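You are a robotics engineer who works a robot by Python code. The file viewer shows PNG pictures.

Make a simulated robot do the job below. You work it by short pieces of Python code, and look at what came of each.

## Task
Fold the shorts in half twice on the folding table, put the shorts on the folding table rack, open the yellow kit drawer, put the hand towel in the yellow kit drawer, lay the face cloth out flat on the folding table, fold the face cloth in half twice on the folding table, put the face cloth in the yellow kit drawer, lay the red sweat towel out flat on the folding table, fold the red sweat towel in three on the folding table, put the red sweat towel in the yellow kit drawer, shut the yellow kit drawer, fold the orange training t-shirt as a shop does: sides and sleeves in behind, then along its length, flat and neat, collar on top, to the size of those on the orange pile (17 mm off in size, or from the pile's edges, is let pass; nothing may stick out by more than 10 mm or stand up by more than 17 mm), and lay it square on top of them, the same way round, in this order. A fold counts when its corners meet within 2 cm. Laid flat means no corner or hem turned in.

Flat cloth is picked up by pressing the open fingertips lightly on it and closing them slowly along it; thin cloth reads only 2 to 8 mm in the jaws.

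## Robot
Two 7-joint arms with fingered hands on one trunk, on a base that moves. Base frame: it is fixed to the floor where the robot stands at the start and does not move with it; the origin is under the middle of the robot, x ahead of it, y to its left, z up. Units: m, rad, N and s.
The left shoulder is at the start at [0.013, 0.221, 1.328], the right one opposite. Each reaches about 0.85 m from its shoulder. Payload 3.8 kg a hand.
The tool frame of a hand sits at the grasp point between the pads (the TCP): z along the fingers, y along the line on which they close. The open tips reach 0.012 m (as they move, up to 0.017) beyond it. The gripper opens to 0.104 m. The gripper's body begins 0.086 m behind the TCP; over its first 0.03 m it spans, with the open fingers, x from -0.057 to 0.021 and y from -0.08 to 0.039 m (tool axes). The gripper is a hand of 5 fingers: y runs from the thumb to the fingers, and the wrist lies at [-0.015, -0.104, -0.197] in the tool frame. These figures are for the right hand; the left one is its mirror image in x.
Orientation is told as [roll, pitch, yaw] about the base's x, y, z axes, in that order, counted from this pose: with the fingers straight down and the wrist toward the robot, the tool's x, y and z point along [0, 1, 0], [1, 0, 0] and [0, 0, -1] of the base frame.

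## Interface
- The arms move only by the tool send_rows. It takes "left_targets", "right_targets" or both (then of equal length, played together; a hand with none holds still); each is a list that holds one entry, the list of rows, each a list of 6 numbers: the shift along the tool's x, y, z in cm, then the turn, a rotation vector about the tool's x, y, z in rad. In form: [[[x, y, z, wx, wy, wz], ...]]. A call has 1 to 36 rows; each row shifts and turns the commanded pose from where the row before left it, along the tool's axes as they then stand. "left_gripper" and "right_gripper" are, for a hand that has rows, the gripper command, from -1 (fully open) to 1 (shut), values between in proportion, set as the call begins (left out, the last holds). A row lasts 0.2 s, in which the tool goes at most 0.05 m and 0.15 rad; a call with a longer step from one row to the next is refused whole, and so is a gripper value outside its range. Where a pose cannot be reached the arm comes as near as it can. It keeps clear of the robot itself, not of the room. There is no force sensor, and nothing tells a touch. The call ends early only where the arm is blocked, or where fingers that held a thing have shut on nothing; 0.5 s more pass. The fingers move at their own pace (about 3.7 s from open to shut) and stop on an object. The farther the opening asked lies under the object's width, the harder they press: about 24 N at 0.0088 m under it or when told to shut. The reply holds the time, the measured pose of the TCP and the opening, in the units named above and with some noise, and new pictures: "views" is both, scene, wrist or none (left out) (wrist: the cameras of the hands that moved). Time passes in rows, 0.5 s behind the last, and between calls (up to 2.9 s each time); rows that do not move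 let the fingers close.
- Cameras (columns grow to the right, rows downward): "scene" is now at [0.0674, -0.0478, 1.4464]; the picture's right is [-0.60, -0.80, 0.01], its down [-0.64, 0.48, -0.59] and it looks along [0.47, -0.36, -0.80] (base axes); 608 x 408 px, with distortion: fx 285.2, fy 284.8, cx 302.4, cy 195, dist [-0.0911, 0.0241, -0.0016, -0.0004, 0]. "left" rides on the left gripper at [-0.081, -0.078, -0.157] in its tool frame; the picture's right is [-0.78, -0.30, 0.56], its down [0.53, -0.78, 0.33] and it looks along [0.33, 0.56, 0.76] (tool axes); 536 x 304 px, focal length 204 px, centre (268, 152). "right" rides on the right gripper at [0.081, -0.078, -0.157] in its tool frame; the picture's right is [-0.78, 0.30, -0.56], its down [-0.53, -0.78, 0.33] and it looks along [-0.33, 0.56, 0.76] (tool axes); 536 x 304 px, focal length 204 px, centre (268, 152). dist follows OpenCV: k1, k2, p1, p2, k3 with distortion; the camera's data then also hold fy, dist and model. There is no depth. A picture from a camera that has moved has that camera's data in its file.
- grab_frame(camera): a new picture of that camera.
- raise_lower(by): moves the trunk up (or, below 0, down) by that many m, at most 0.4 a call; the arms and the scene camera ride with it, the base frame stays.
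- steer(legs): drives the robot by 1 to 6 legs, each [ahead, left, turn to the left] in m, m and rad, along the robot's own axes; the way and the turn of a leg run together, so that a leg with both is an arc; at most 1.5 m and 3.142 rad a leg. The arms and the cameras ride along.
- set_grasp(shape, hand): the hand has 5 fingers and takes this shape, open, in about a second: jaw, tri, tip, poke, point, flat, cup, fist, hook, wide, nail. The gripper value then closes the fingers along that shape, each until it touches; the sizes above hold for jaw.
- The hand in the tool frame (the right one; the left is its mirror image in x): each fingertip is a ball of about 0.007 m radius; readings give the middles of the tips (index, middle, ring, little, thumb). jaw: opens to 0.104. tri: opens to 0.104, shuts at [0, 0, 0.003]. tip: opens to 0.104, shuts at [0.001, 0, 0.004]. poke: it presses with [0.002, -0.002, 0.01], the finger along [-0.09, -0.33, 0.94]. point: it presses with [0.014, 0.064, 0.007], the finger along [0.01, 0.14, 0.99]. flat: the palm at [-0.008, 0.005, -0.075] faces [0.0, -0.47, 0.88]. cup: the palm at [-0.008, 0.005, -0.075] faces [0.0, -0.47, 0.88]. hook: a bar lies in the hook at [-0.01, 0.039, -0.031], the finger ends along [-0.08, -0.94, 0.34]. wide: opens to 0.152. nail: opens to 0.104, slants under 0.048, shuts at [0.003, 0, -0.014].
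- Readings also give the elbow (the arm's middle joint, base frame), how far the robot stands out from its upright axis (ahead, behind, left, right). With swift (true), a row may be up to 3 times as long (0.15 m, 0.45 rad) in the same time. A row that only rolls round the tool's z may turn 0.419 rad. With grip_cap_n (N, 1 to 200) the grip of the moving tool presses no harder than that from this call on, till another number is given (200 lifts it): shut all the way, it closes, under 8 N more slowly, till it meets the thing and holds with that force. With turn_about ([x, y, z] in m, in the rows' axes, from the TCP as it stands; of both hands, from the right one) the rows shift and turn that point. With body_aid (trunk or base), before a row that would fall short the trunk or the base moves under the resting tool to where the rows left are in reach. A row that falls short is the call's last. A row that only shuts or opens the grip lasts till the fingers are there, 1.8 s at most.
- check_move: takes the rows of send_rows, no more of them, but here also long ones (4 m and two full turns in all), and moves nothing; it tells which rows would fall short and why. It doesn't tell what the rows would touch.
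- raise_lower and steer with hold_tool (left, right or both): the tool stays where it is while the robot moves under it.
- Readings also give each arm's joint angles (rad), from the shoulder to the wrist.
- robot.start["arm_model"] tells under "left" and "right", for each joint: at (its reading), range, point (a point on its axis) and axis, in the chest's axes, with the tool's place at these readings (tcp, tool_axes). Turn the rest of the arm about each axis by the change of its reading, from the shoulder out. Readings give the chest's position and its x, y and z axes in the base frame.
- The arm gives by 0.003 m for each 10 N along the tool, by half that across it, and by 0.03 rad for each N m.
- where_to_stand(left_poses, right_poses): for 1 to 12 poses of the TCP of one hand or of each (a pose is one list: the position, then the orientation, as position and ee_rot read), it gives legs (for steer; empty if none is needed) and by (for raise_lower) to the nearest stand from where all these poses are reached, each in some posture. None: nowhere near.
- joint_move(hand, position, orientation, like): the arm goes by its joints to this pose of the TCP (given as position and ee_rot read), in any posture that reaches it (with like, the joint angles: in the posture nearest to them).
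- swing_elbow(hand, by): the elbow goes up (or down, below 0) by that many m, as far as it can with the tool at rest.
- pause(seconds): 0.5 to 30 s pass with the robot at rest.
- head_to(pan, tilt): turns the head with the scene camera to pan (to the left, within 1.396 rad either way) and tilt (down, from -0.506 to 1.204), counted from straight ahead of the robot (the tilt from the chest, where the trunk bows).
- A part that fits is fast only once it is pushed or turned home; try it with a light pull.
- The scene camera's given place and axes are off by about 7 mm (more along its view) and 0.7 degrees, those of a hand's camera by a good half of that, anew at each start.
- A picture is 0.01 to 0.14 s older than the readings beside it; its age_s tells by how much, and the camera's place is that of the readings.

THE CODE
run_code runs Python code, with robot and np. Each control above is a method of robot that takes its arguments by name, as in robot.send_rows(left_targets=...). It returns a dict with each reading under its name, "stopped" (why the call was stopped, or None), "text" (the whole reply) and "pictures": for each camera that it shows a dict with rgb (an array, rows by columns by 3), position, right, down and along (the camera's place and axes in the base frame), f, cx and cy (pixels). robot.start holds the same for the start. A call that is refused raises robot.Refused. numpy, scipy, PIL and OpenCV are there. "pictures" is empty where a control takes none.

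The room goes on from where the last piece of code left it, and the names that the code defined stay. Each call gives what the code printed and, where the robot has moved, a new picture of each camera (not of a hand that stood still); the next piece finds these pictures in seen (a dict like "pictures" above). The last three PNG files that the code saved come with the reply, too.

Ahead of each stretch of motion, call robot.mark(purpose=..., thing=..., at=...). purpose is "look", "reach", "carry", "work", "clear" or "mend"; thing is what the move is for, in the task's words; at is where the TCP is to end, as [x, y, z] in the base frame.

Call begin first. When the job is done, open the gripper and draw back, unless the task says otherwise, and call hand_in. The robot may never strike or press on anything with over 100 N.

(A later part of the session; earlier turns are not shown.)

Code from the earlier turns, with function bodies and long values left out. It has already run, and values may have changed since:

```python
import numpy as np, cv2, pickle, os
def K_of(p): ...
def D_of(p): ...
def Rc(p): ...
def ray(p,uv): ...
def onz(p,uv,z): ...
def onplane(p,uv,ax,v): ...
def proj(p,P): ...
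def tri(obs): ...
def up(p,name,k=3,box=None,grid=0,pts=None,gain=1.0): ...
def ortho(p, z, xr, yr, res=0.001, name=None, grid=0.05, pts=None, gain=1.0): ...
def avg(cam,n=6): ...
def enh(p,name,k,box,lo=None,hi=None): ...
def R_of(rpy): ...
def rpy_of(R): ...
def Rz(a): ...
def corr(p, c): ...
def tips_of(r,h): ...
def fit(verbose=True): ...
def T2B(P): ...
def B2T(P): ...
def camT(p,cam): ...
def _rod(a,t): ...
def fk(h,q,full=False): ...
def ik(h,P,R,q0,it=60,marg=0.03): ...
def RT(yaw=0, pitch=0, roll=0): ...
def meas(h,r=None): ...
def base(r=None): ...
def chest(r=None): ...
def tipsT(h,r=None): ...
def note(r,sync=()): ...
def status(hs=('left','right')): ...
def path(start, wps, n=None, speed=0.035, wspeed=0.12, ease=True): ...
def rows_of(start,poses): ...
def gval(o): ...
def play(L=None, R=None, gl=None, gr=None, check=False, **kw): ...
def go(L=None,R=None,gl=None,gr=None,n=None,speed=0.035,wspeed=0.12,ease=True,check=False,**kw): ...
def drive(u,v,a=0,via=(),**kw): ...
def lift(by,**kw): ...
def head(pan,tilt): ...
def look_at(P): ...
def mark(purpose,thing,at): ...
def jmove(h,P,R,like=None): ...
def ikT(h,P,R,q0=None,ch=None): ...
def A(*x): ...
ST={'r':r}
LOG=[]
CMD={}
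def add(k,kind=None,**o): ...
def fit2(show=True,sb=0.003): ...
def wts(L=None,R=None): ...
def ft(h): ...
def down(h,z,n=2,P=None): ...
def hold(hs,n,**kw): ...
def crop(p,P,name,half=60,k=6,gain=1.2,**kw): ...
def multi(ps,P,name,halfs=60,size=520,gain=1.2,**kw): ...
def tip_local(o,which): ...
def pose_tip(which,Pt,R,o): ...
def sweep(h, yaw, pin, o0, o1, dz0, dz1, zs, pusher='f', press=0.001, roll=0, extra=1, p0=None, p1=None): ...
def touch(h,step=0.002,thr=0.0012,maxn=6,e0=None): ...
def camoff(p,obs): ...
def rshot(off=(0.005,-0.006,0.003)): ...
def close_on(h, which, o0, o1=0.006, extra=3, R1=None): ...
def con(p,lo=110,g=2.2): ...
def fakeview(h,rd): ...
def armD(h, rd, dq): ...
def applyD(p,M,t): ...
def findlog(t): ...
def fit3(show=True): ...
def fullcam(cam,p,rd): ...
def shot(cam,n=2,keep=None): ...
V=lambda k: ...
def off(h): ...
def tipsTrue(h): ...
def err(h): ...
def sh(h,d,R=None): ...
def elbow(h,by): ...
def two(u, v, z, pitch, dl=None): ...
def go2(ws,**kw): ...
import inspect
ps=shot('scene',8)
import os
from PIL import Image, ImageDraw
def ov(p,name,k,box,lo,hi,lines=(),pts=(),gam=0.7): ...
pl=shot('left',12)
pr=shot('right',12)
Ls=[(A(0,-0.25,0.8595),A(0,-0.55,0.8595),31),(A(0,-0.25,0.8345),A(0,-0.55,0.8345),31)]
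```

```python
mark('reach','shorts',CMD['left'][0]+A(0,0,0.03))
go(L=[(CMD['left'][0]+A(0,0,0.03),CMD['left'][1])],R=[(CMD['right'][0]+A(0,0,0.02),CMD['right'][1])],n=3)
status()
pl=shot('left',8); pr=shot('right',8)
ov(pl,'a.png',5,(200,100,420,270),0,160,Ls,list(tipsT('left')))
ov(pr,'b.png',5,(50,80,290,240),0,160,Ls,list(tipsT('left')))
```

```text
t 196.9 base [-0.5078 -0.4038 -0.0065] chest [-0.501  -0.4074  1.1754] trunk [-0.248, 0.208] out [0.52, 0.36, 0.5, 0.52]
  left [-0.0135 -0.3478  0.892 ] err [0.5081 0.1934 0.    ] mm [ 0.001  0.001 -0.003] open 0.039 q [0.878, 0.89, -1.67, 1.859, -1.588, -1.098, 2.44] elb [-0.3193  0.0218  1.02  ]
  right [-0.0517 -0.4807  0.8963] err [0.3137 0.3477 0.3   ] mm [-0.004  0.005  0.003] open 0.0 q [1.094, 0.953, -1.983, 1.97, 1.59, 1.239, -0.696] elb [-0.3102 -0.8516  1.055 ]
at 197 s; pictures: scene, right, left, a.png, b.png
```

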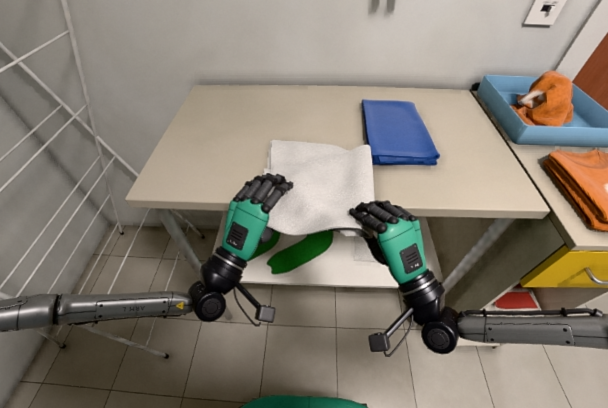

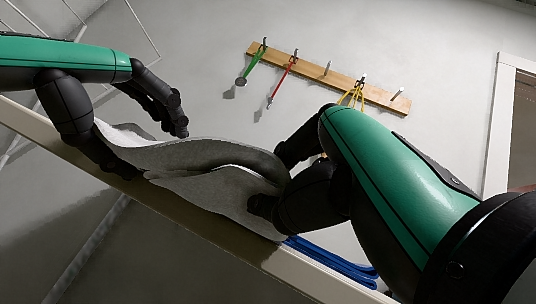

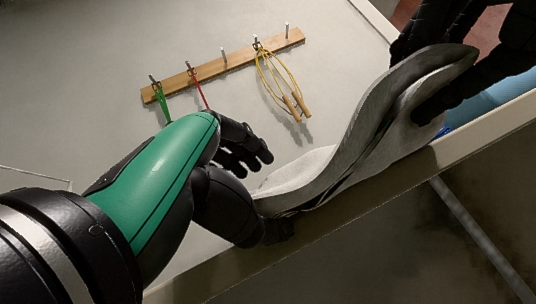

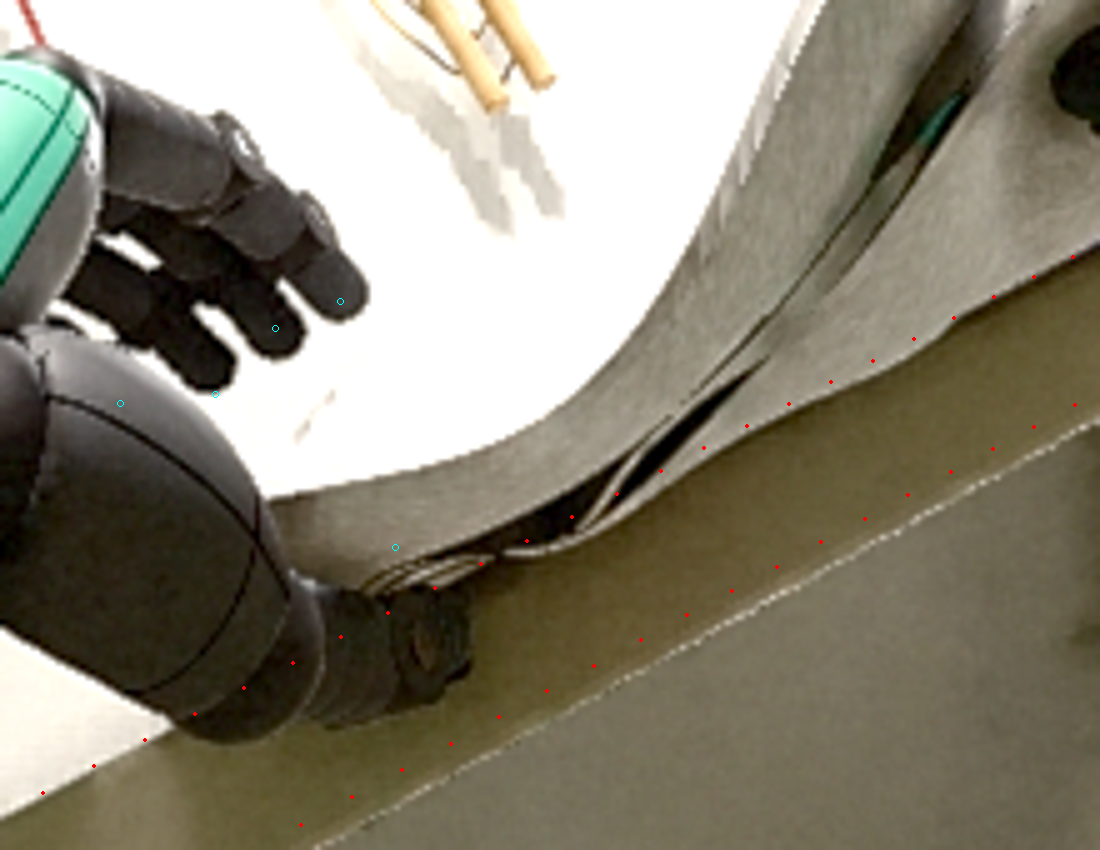

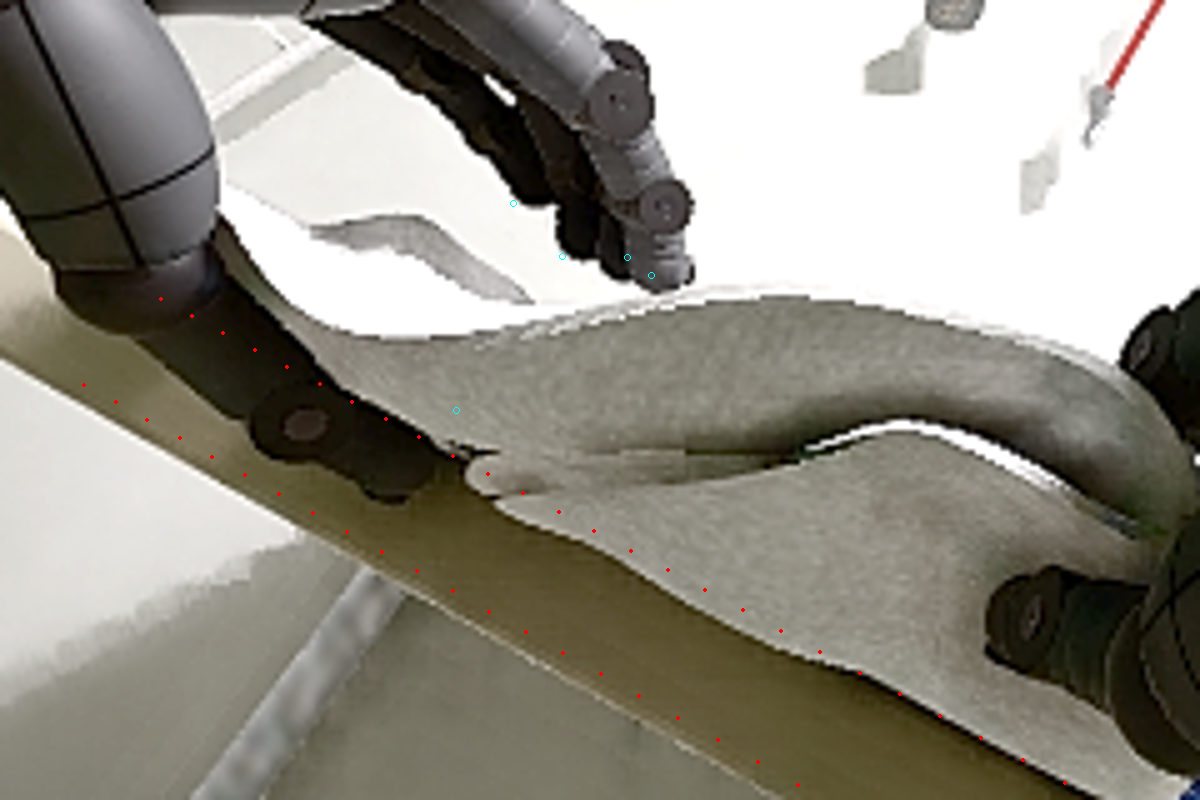

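```python
r=robot.grab_frame(camera='left'); print(r['text'][:1800])
print(ST['r']['left_fingertips'])
print(LOG[-2]['left_fingertips'])
```

```text
taken
[[-0.006, 0.0272, 0.0037], [0.0103, 0.0308, 0.0038], [0.0273, 0.0233, 0.0007], [0.0419, 0.0262, -0.0121], [0.0, -0.0238, 0.0026]]
[[-0.0058, 0.0298, 0.0036], [0.0105, 0.0297, 0.0032], [0.0269, 0.0263, 0.0014], [0.0419, 0.0262, -0.0121], [-0.0002, -0.0217, 0.003]]
at 197 s; pictures: none, as the robot has not moved
```

```python
note(robot.pause(seconds=0.5)); status(); print(ST['r']['left_fingertips']); print(ST['r']['text'])
pl=shot('left',6); pr=shot('right',6)
ov(pl,'a.png',5,(200,100,420,270),0,160,Ls,list(tipsT('left')))
ov(pr,'b.png',5,(50,80,290,240),0,160,Ls,list(tipsT('left')))
```

```text
t 197.8 base [-0.5078 -0.4038 -0.0065] chest [-0.5008 -0.4073  1.1754] trunk [-0.248, 0.208] out [0.52, 0.36, 0.5, 0.52]
  left [-0.0133 -0.3476  0.8916] err [ 0.7391  0.3565 -0.4   ] mm [-0.    -0.    -0.003] open 0.05 q [0.878, 0.888, -1.67, 1.855, -1.592, -1.1, 2.442] elb [-0.3191  0.0218  1.0191]
  right [-0.0522 -0.4807  0.8959] err [-0.196  0.334 -0.1  ] mm [-0.004  0.005  0.003] open 0.0 q [1.093, 0.955, -1.983, 1.97, 1.588, 1.239, -0.696] elb [-0.3102 -0.8516  1.055 ]
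[[-0.006, 0.0315, 0.0044], [0.0108, 0.0319, 0.0037], [0.0274, 0.0319, 0.0013], [0.0421, 0.0351, -0.0115], [0.0001, -0.0339, 0.0028]]
clock: 197.8
left_position: [0.4391, -0.2641, 0.8916]
left_ee_rot: [0.0, -1.292, -0.321]
left_opening: 0.05
left_shape: jaw
left_fingertips: [[-0.006, 0.0315, 0.0044], [0.0108, 0.0319, 0.0037], [0.0274, 0.0319, 0.0013], [0.0421, 0.0351, -0.0115], [0.0001, -0.0339, 0.0028]]
left_joint angles: [0.878, 0.888, -1.67, 1.855, -1.592, -1.1, 2.442]
left_elbow: [0.075, 0.0481, 1.0191]
right_position: [0.4233, -0.4018, 0.8959]
right_ee_rot: [-0.005, -1.285, 0.702]
right_opening: 0.0
right_shape: jaw
right_fingertips: [[0.0072, 0.0046, 0.0049], [-0.0066, 0.0041, 0.0054], [-0.0288, 0.0028, 0.0015], [-0.0424, 0.0022, -0.0122], [0.0001, -0.016, 0.0039]]
right_joint angles: [1.093, 0.955, -1.983, 1.97, 1.588, 1.239, -0.696]
right_elbow: [0.232, -0.8111, 1.055]
trunk travel left (down, up): [-0.248, 0.208]
robot x, y, heading: [-0.0387, -0.4033, 0.164]
stands out: [0.52, 0.36, 0.5, 0.52]
chest position: [-0.0313, -0.4056, 1.1754]
chest axes: [[0.9793, 0.1663, -0.1156], [-0.1674, 0.9859, 0.0], [0.114, 0.0194, 0.9933]]
head pan, tilt: [0.061, 0.709]
at 198 s; pictures: scene, a.png, b.png
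```

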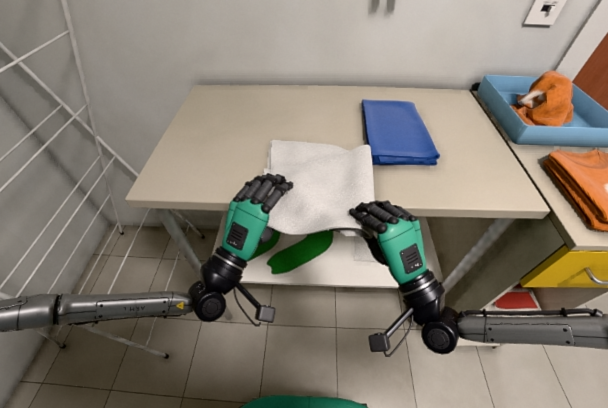

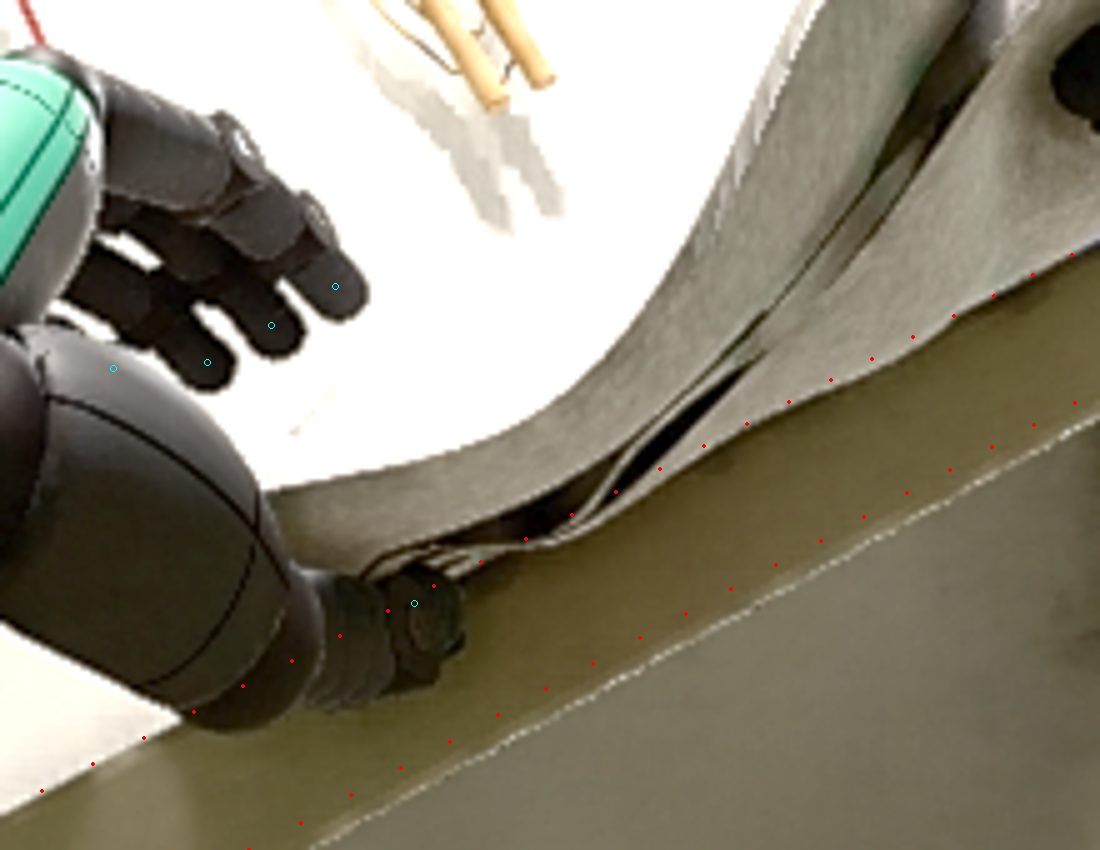

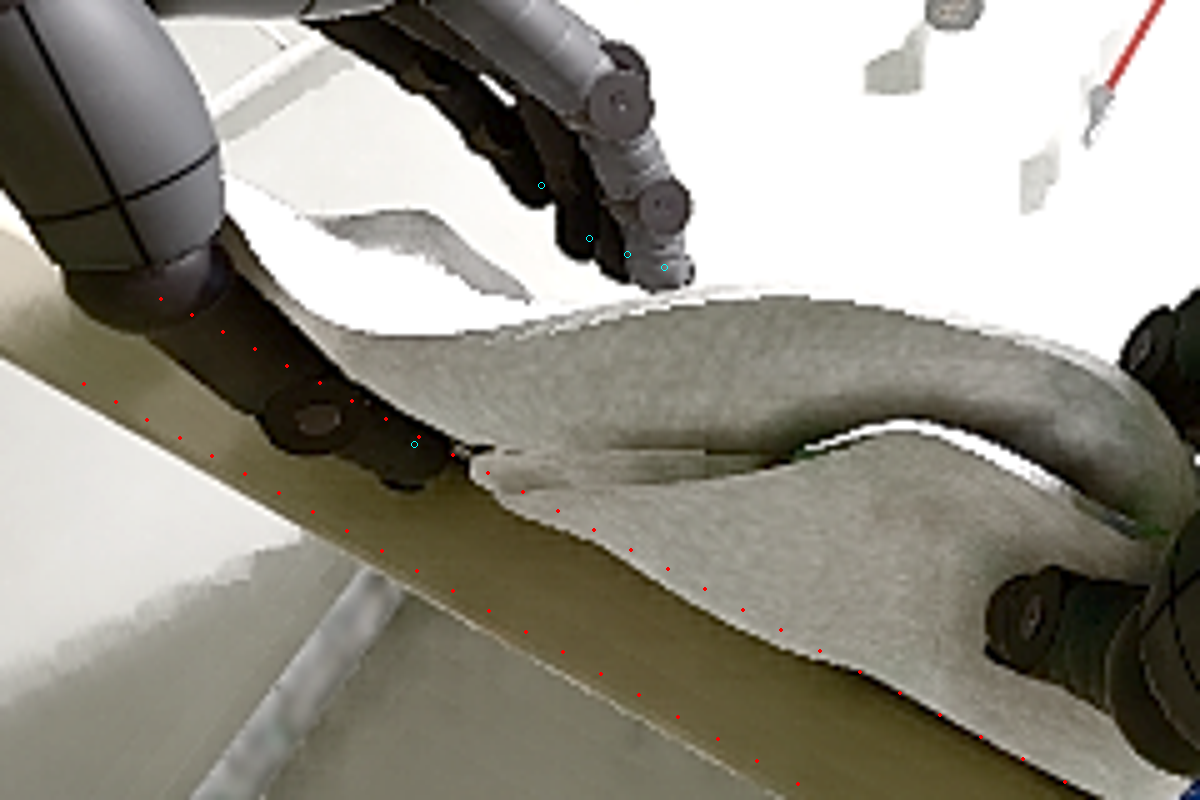

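```python
mark('mend','shorts',CMD['left'][0]+A(0,0,0.05))
go(L=[(CMD['left'][0]+A(0,0,0.05),CMD['left'][1])],n=4)
status(['left'])
pl=shot('left',8); pr=shot('right',8); ps=shot('scene',6)
ov(pl,'a.png',5,(200,130,420,304),0,200,Ls,list(tipsT('left')))
ov(pr,'b.png',5,(50,60,290,230),0,200,Ls,list(tipsT('left')))
up(ps,'c.png',6,(240,125,400,260))
```

```text
t 199.0 base [-0.5078 -0.4038 -0.0065] chest [-0.5009 -0.4074  1.1754] trunk [-0.248, 0.208] out [0.52, 0.36, 0.51, 0.52]
  left [-0.0131 -0.3478  0.9413] err [ 0.9193  0.224  -0.7   ] mm [ 0.001  0.001 -0.005] open 0.05 q [0.916, 0.97, -1.614, 2.012, -1.503, -1.025, 2.354] elb [-0.3255  0.0369  1.0379]
at 199 s; pictures: scene, left, a.png, b.png, c.png
```

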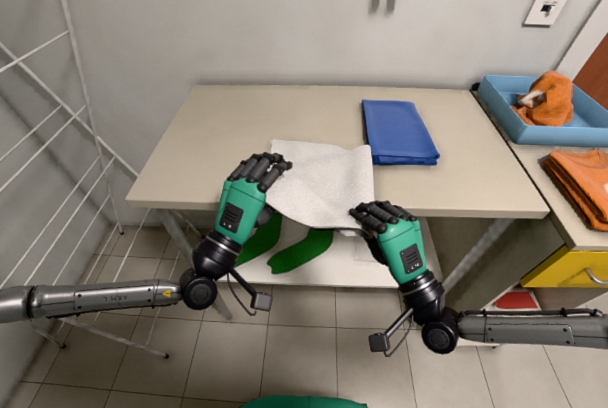

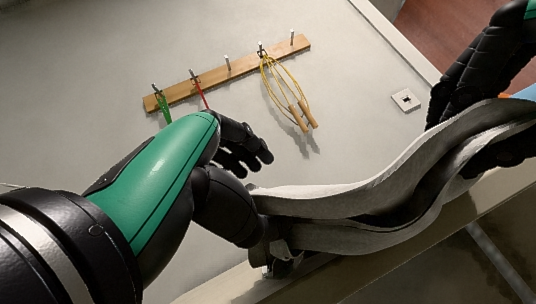

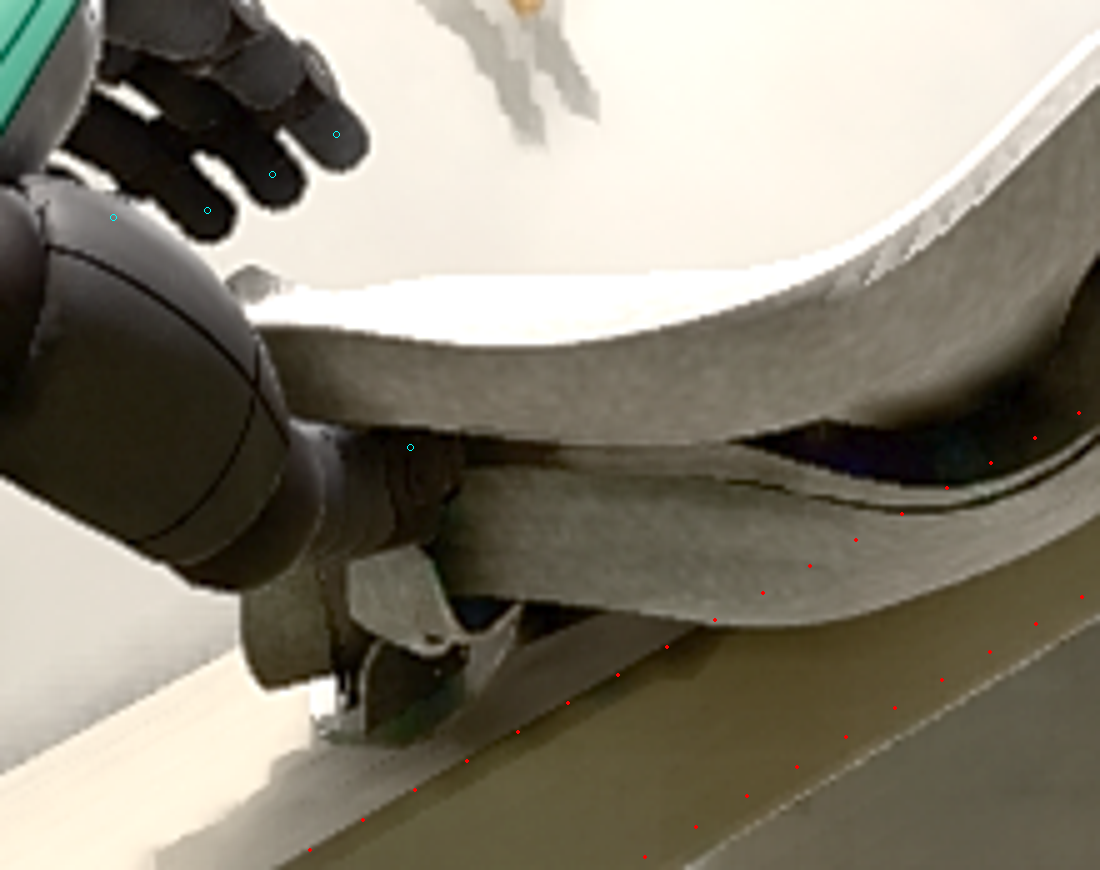

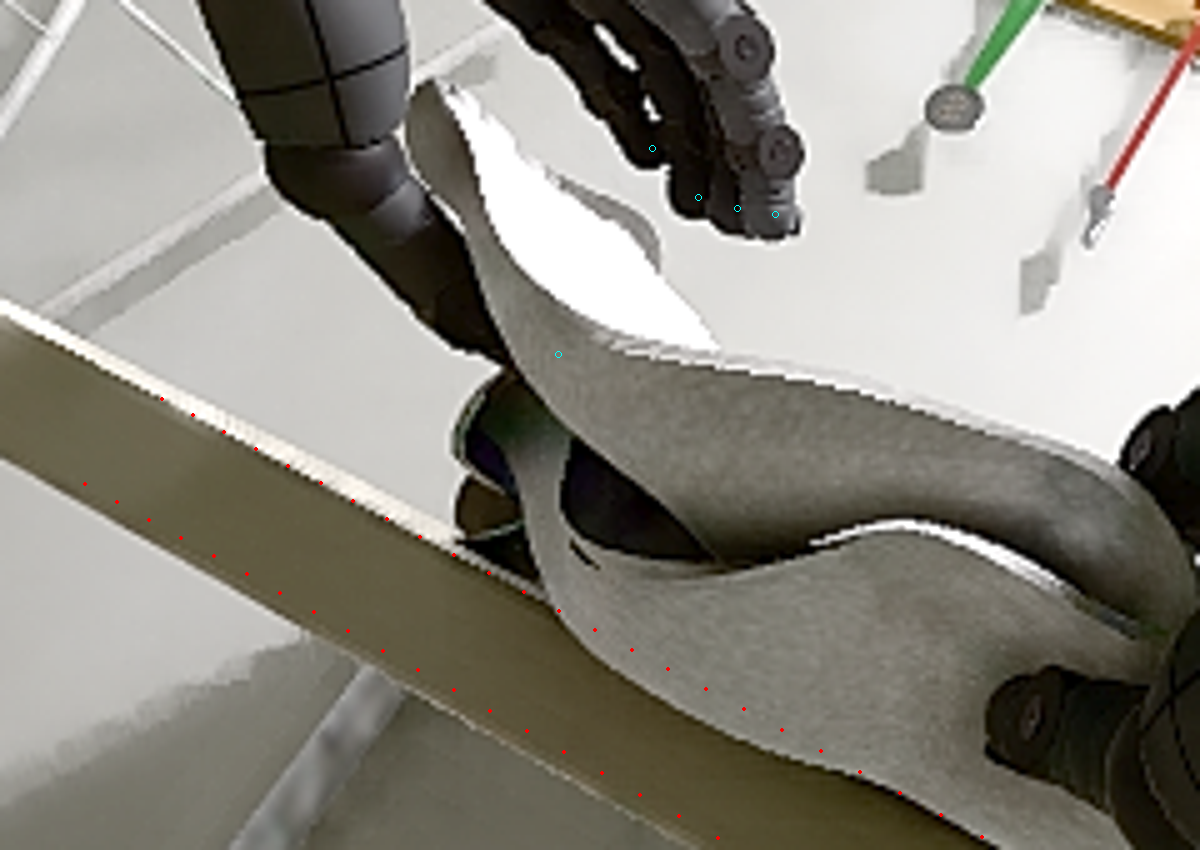

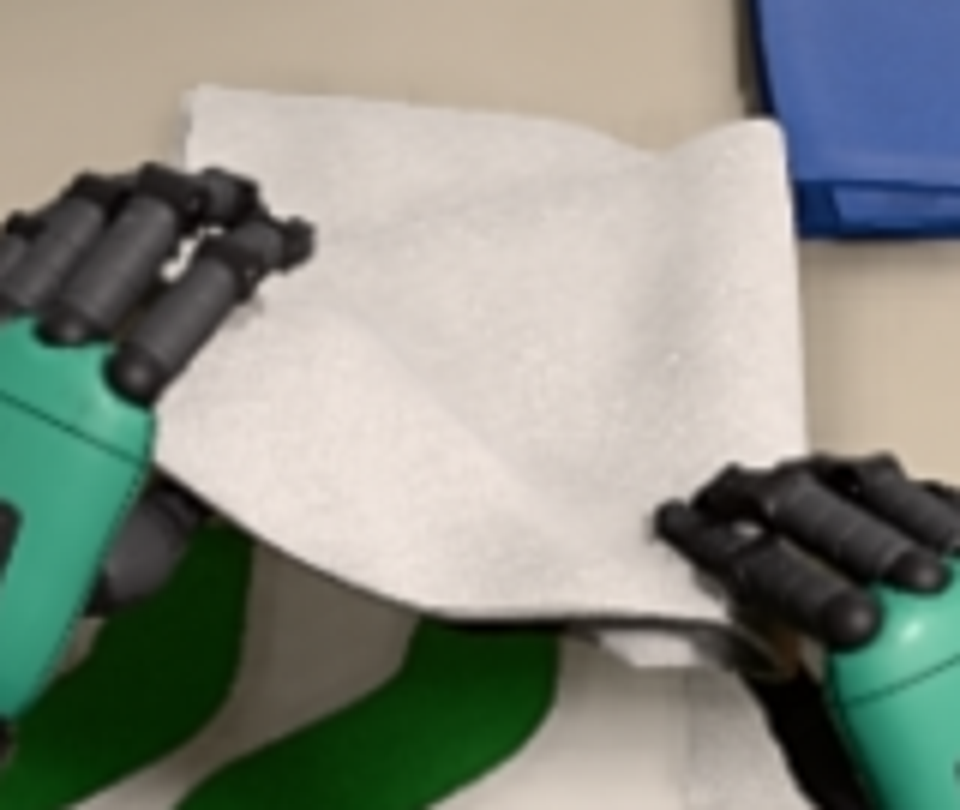

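```python
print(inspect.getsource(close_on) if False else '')
mark('mend','shorts',CMD['left'][0]+A(-0.07,0,-0.02))
# close with the thumb staying where it is
P,R=CMD['left']
go(L=[(P+A(0,0,-0.022),R)],gl=1.0,n=9,ease=False)
hold(['left'],3)
status(['left']); print(tipsT('left'))
b=base(); drive(b[0]-0.07,b[1],np.degrees(b[2]))
status()
pl=shot('left',8); pr=shot('right',8); ps=shot('scene',6)
ov(pl,'a.png',5,(180,130,400,304),0,200,Ls,list(tipsT('left')))
ov(pr,'b.png',5,(50,60,290,230),0,200,Ls,list(tipsT('left')))
up(ps,'c.png',6,(240,125,400,260))
```

```text
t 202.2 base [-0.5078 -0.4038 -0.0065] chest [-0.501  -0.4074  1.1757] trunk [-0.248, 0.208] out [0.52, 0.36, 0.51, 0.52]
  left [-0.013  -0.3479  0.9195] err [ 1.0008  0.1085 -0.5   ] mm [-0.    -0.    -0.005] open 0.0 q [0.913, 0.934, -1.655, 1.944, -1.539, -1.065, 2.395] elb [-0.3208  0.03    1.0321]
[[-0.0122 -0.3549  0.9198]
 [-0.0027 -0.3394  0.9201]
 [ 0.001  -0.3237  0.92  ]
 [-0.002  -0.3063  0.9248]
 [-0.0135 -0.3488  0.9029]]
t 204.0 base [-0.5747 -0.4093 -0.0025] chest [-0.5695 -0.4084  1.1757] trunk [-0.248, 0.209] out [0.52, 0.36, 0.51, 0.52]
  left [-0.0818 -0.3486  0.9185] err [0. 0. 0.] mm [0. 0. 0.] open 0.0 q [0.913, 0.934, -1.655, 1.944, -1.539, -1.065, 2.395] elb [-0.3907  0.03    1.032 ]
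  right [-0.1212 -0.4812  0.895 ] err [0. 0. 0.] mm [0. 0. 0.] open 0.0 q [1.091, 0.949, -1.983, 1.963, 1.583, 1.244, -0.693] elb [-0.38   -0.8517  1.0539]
at 204 s; pictures: scene, right, left, a.png, b.png, c.png
```

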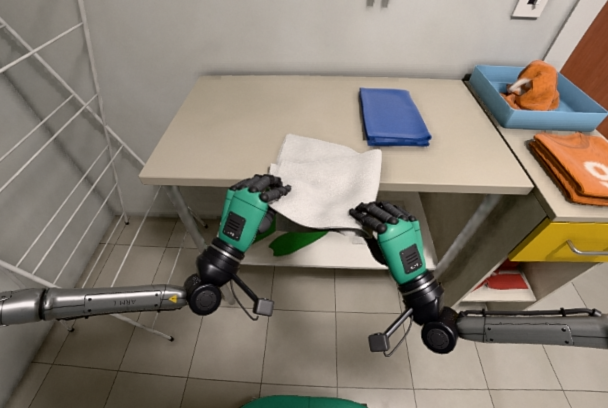

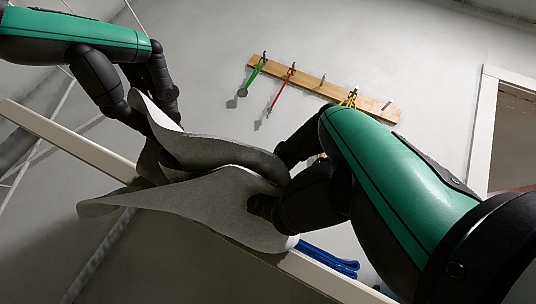

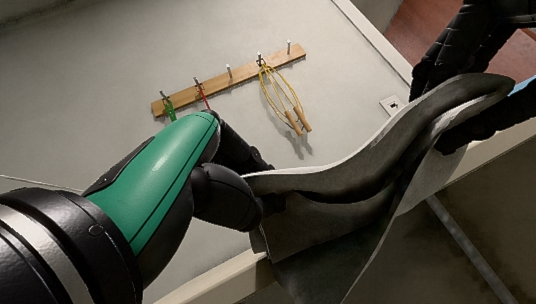

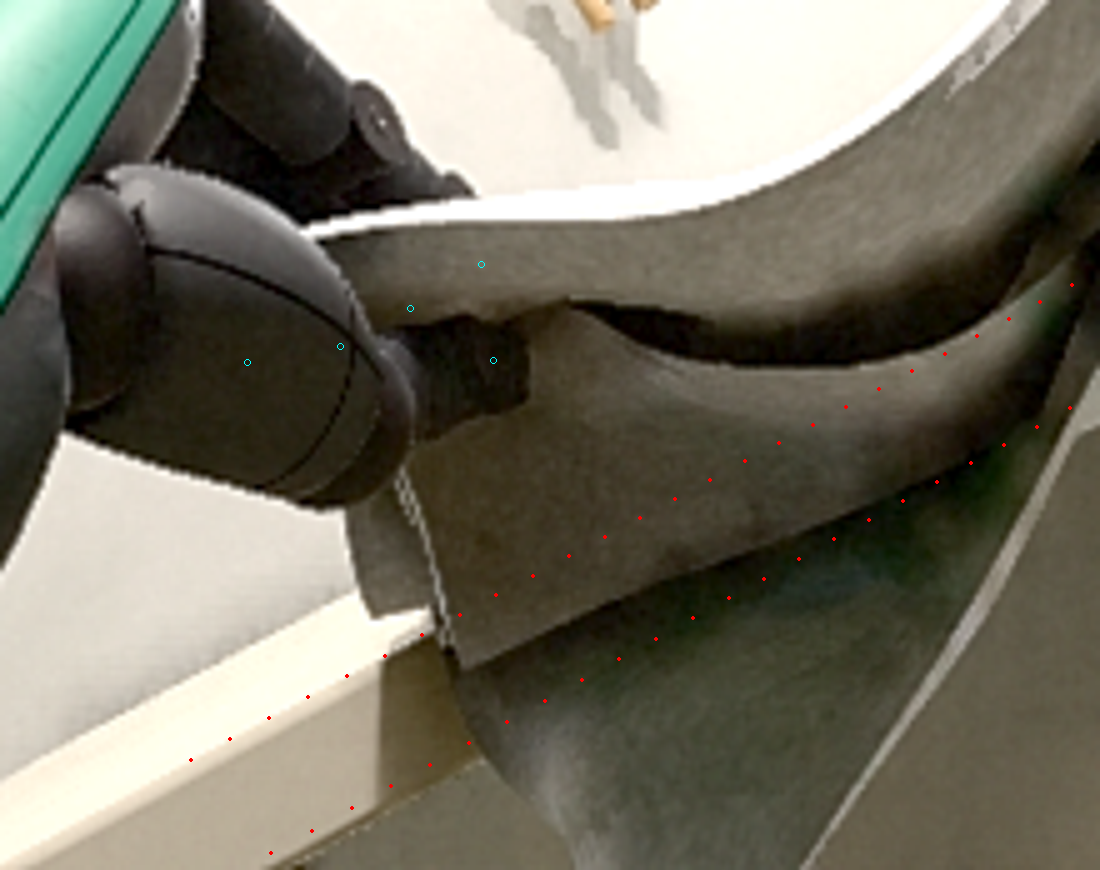

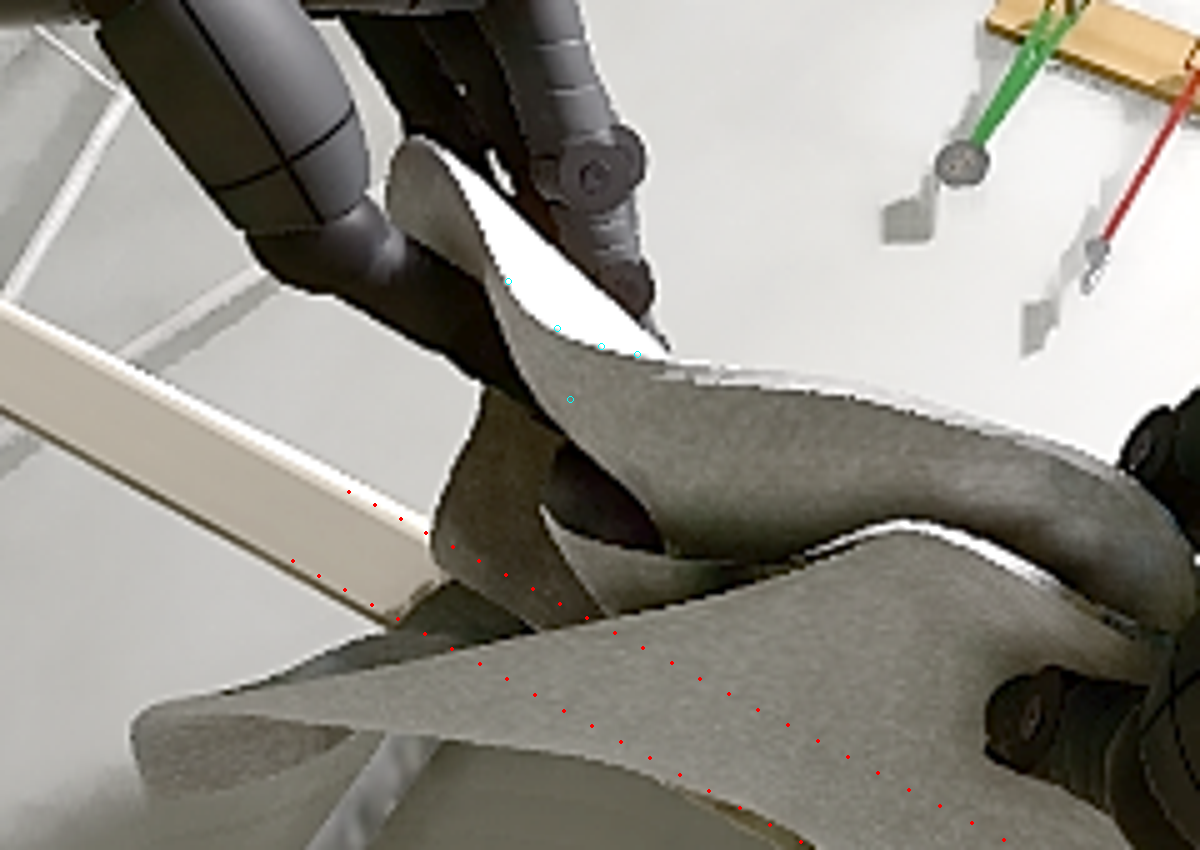

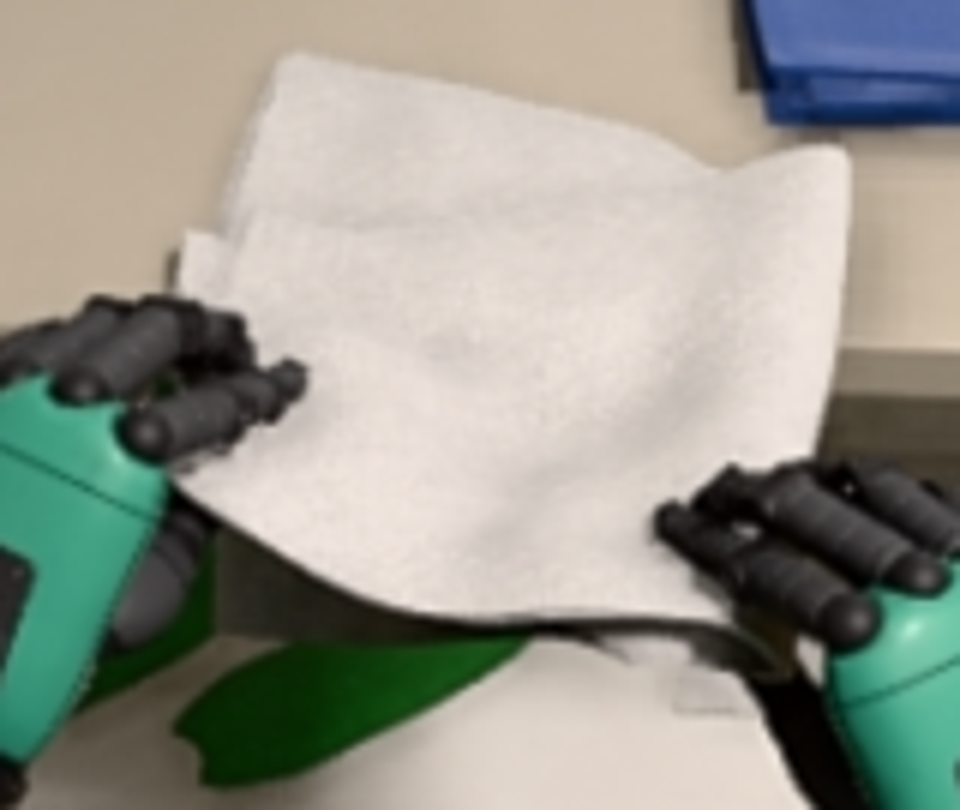

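```python
P,R=CMD['left']
mark('mend','shorts',A(-0.10,-0.25,0.90))
go(L=[(P+A(0,0,0.0),R)],gl=gval(0.06),n=6,ease=False)
wp=[(P+A(-0.005,0.04,-0.005),R),(A(-0.11,-0.255,0.90),R)]
go(L=wp,n=8)
status()
pl=shot('left',8); pr=shot('right',8); ps=shot('scene',6)
ov(pl,'a.png',4,(236,100,536,304),0,200,Ls,list(tipsT('left')))
ov(pr,'b.png',4,(20,60,320,290),0,200,Ls,list(tipsT('left')))
up(ps,'c.png',6,(240,125,400,280))
```

```text
t 208.8 base [-0.5745 -0.4093 -0.0025] chest [-0.5705 -0.4081  1.1758] trunk [-0.248, 0.209] out [0.5, 0.35, 0.55, 0.52]
  left [-0.1107 -0.2549  0.9009] err [-0.7311  0.1402  0.9   ] mm [-0.    -0.002 -0.   ] open 0.0594 q [0.862, 1.175, -1.695, 1.957, -1.73, -1.138, 2.644] elb [-0.4385  0.0707  1.0659]
  right [-0.1216 -0.4811  0.8952] err [-0.3942  0.0679  0.2   ] mm [-0.    -0.     0.003] open 0.0 q [1.093, 0.949, -1.983, 1.963, 1.585, 1.243, -0.693] elb [-0.38   -0.8517  1.0539]
at 214 s; pictures: scene, left, a.png, b.png, c.png
```

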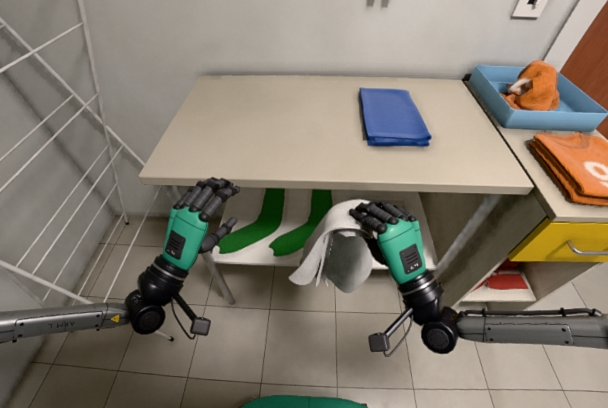

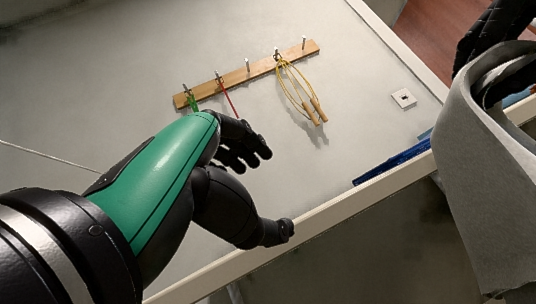

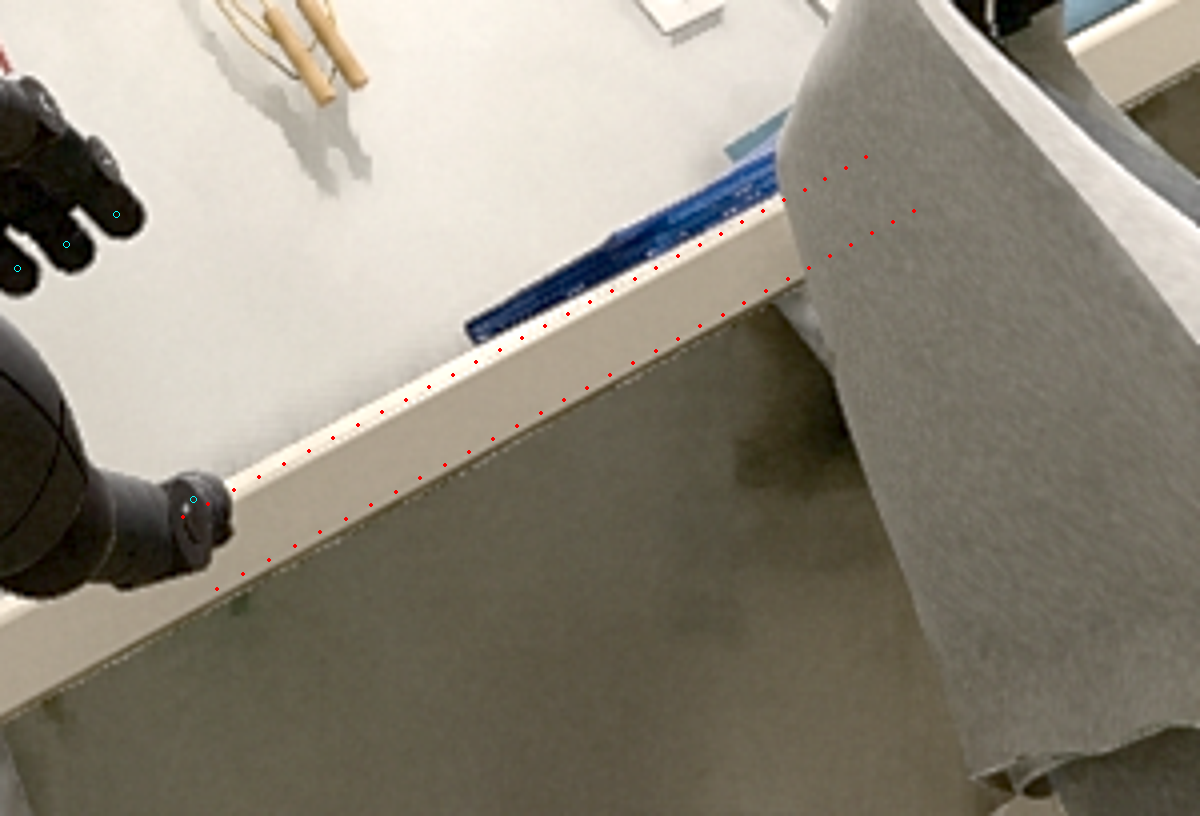

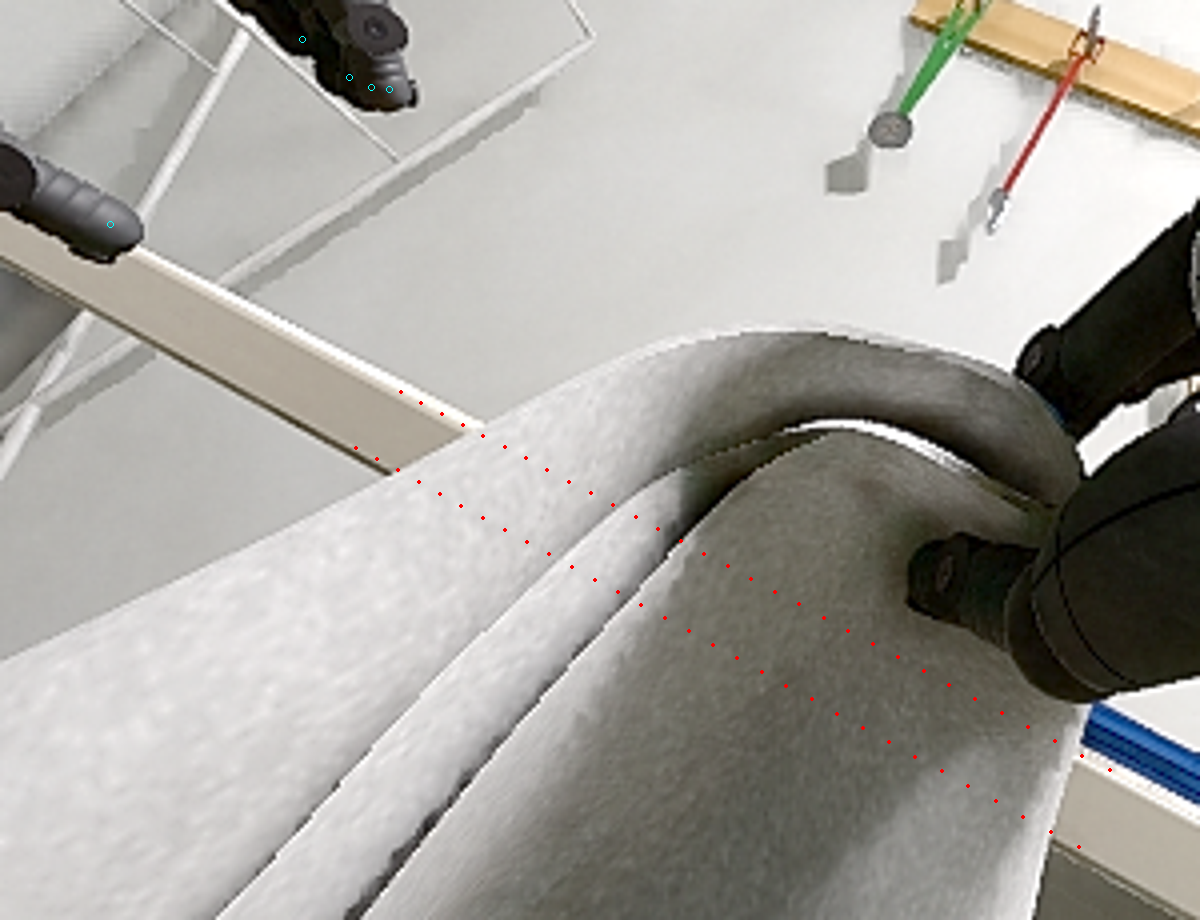

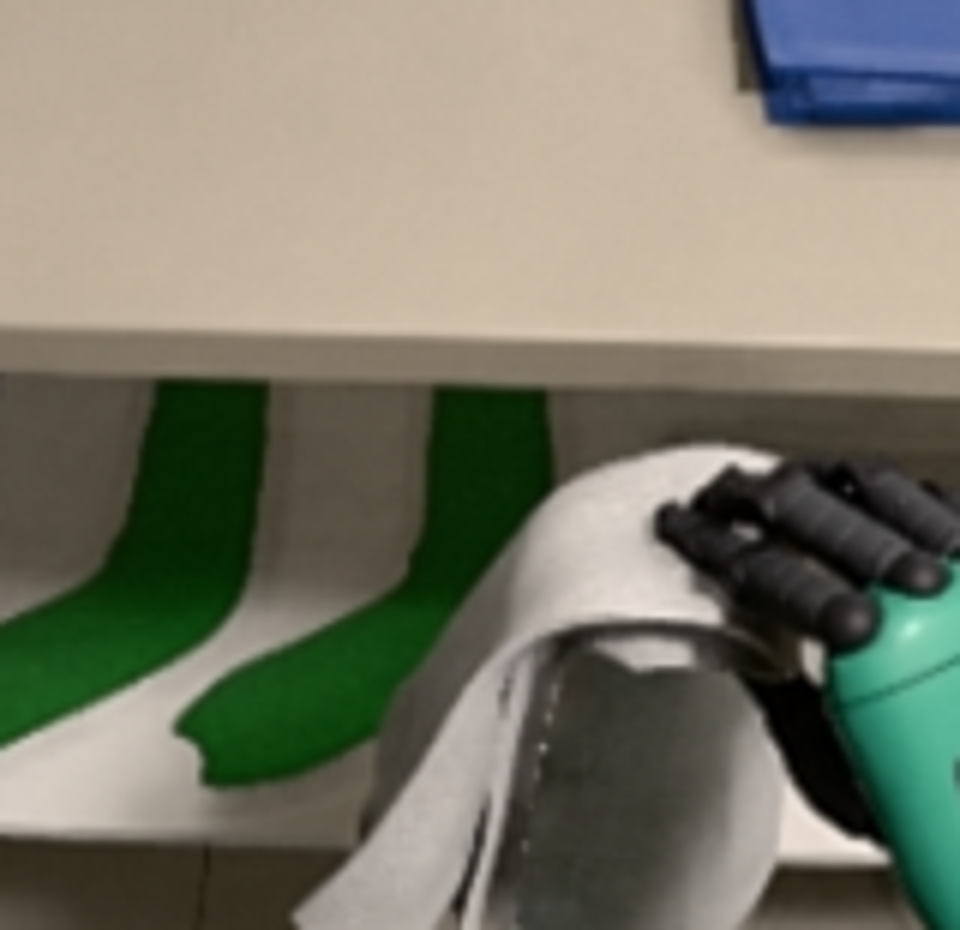

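```python
pl=shot('left',8); pr=shot('right',8); ps=shot('scene',8)
up(ps,'a.png',8,(270,185,400,310),grid=10)
up(pl,'b.png',4,(380,20,536,304),grid=20)
up(pr,'c.png',3,(0,90,340,304),grid=20)
print(ps['position'],pl['position'],pr['position'])
```

```text
[-0.4359 -0.4044  1.3035] [-0.3021 -0.2436  0.866 ] [-0.3012 -0.502   0.8651]
at 217 s; pictures: a.png, b.png, c.png
```

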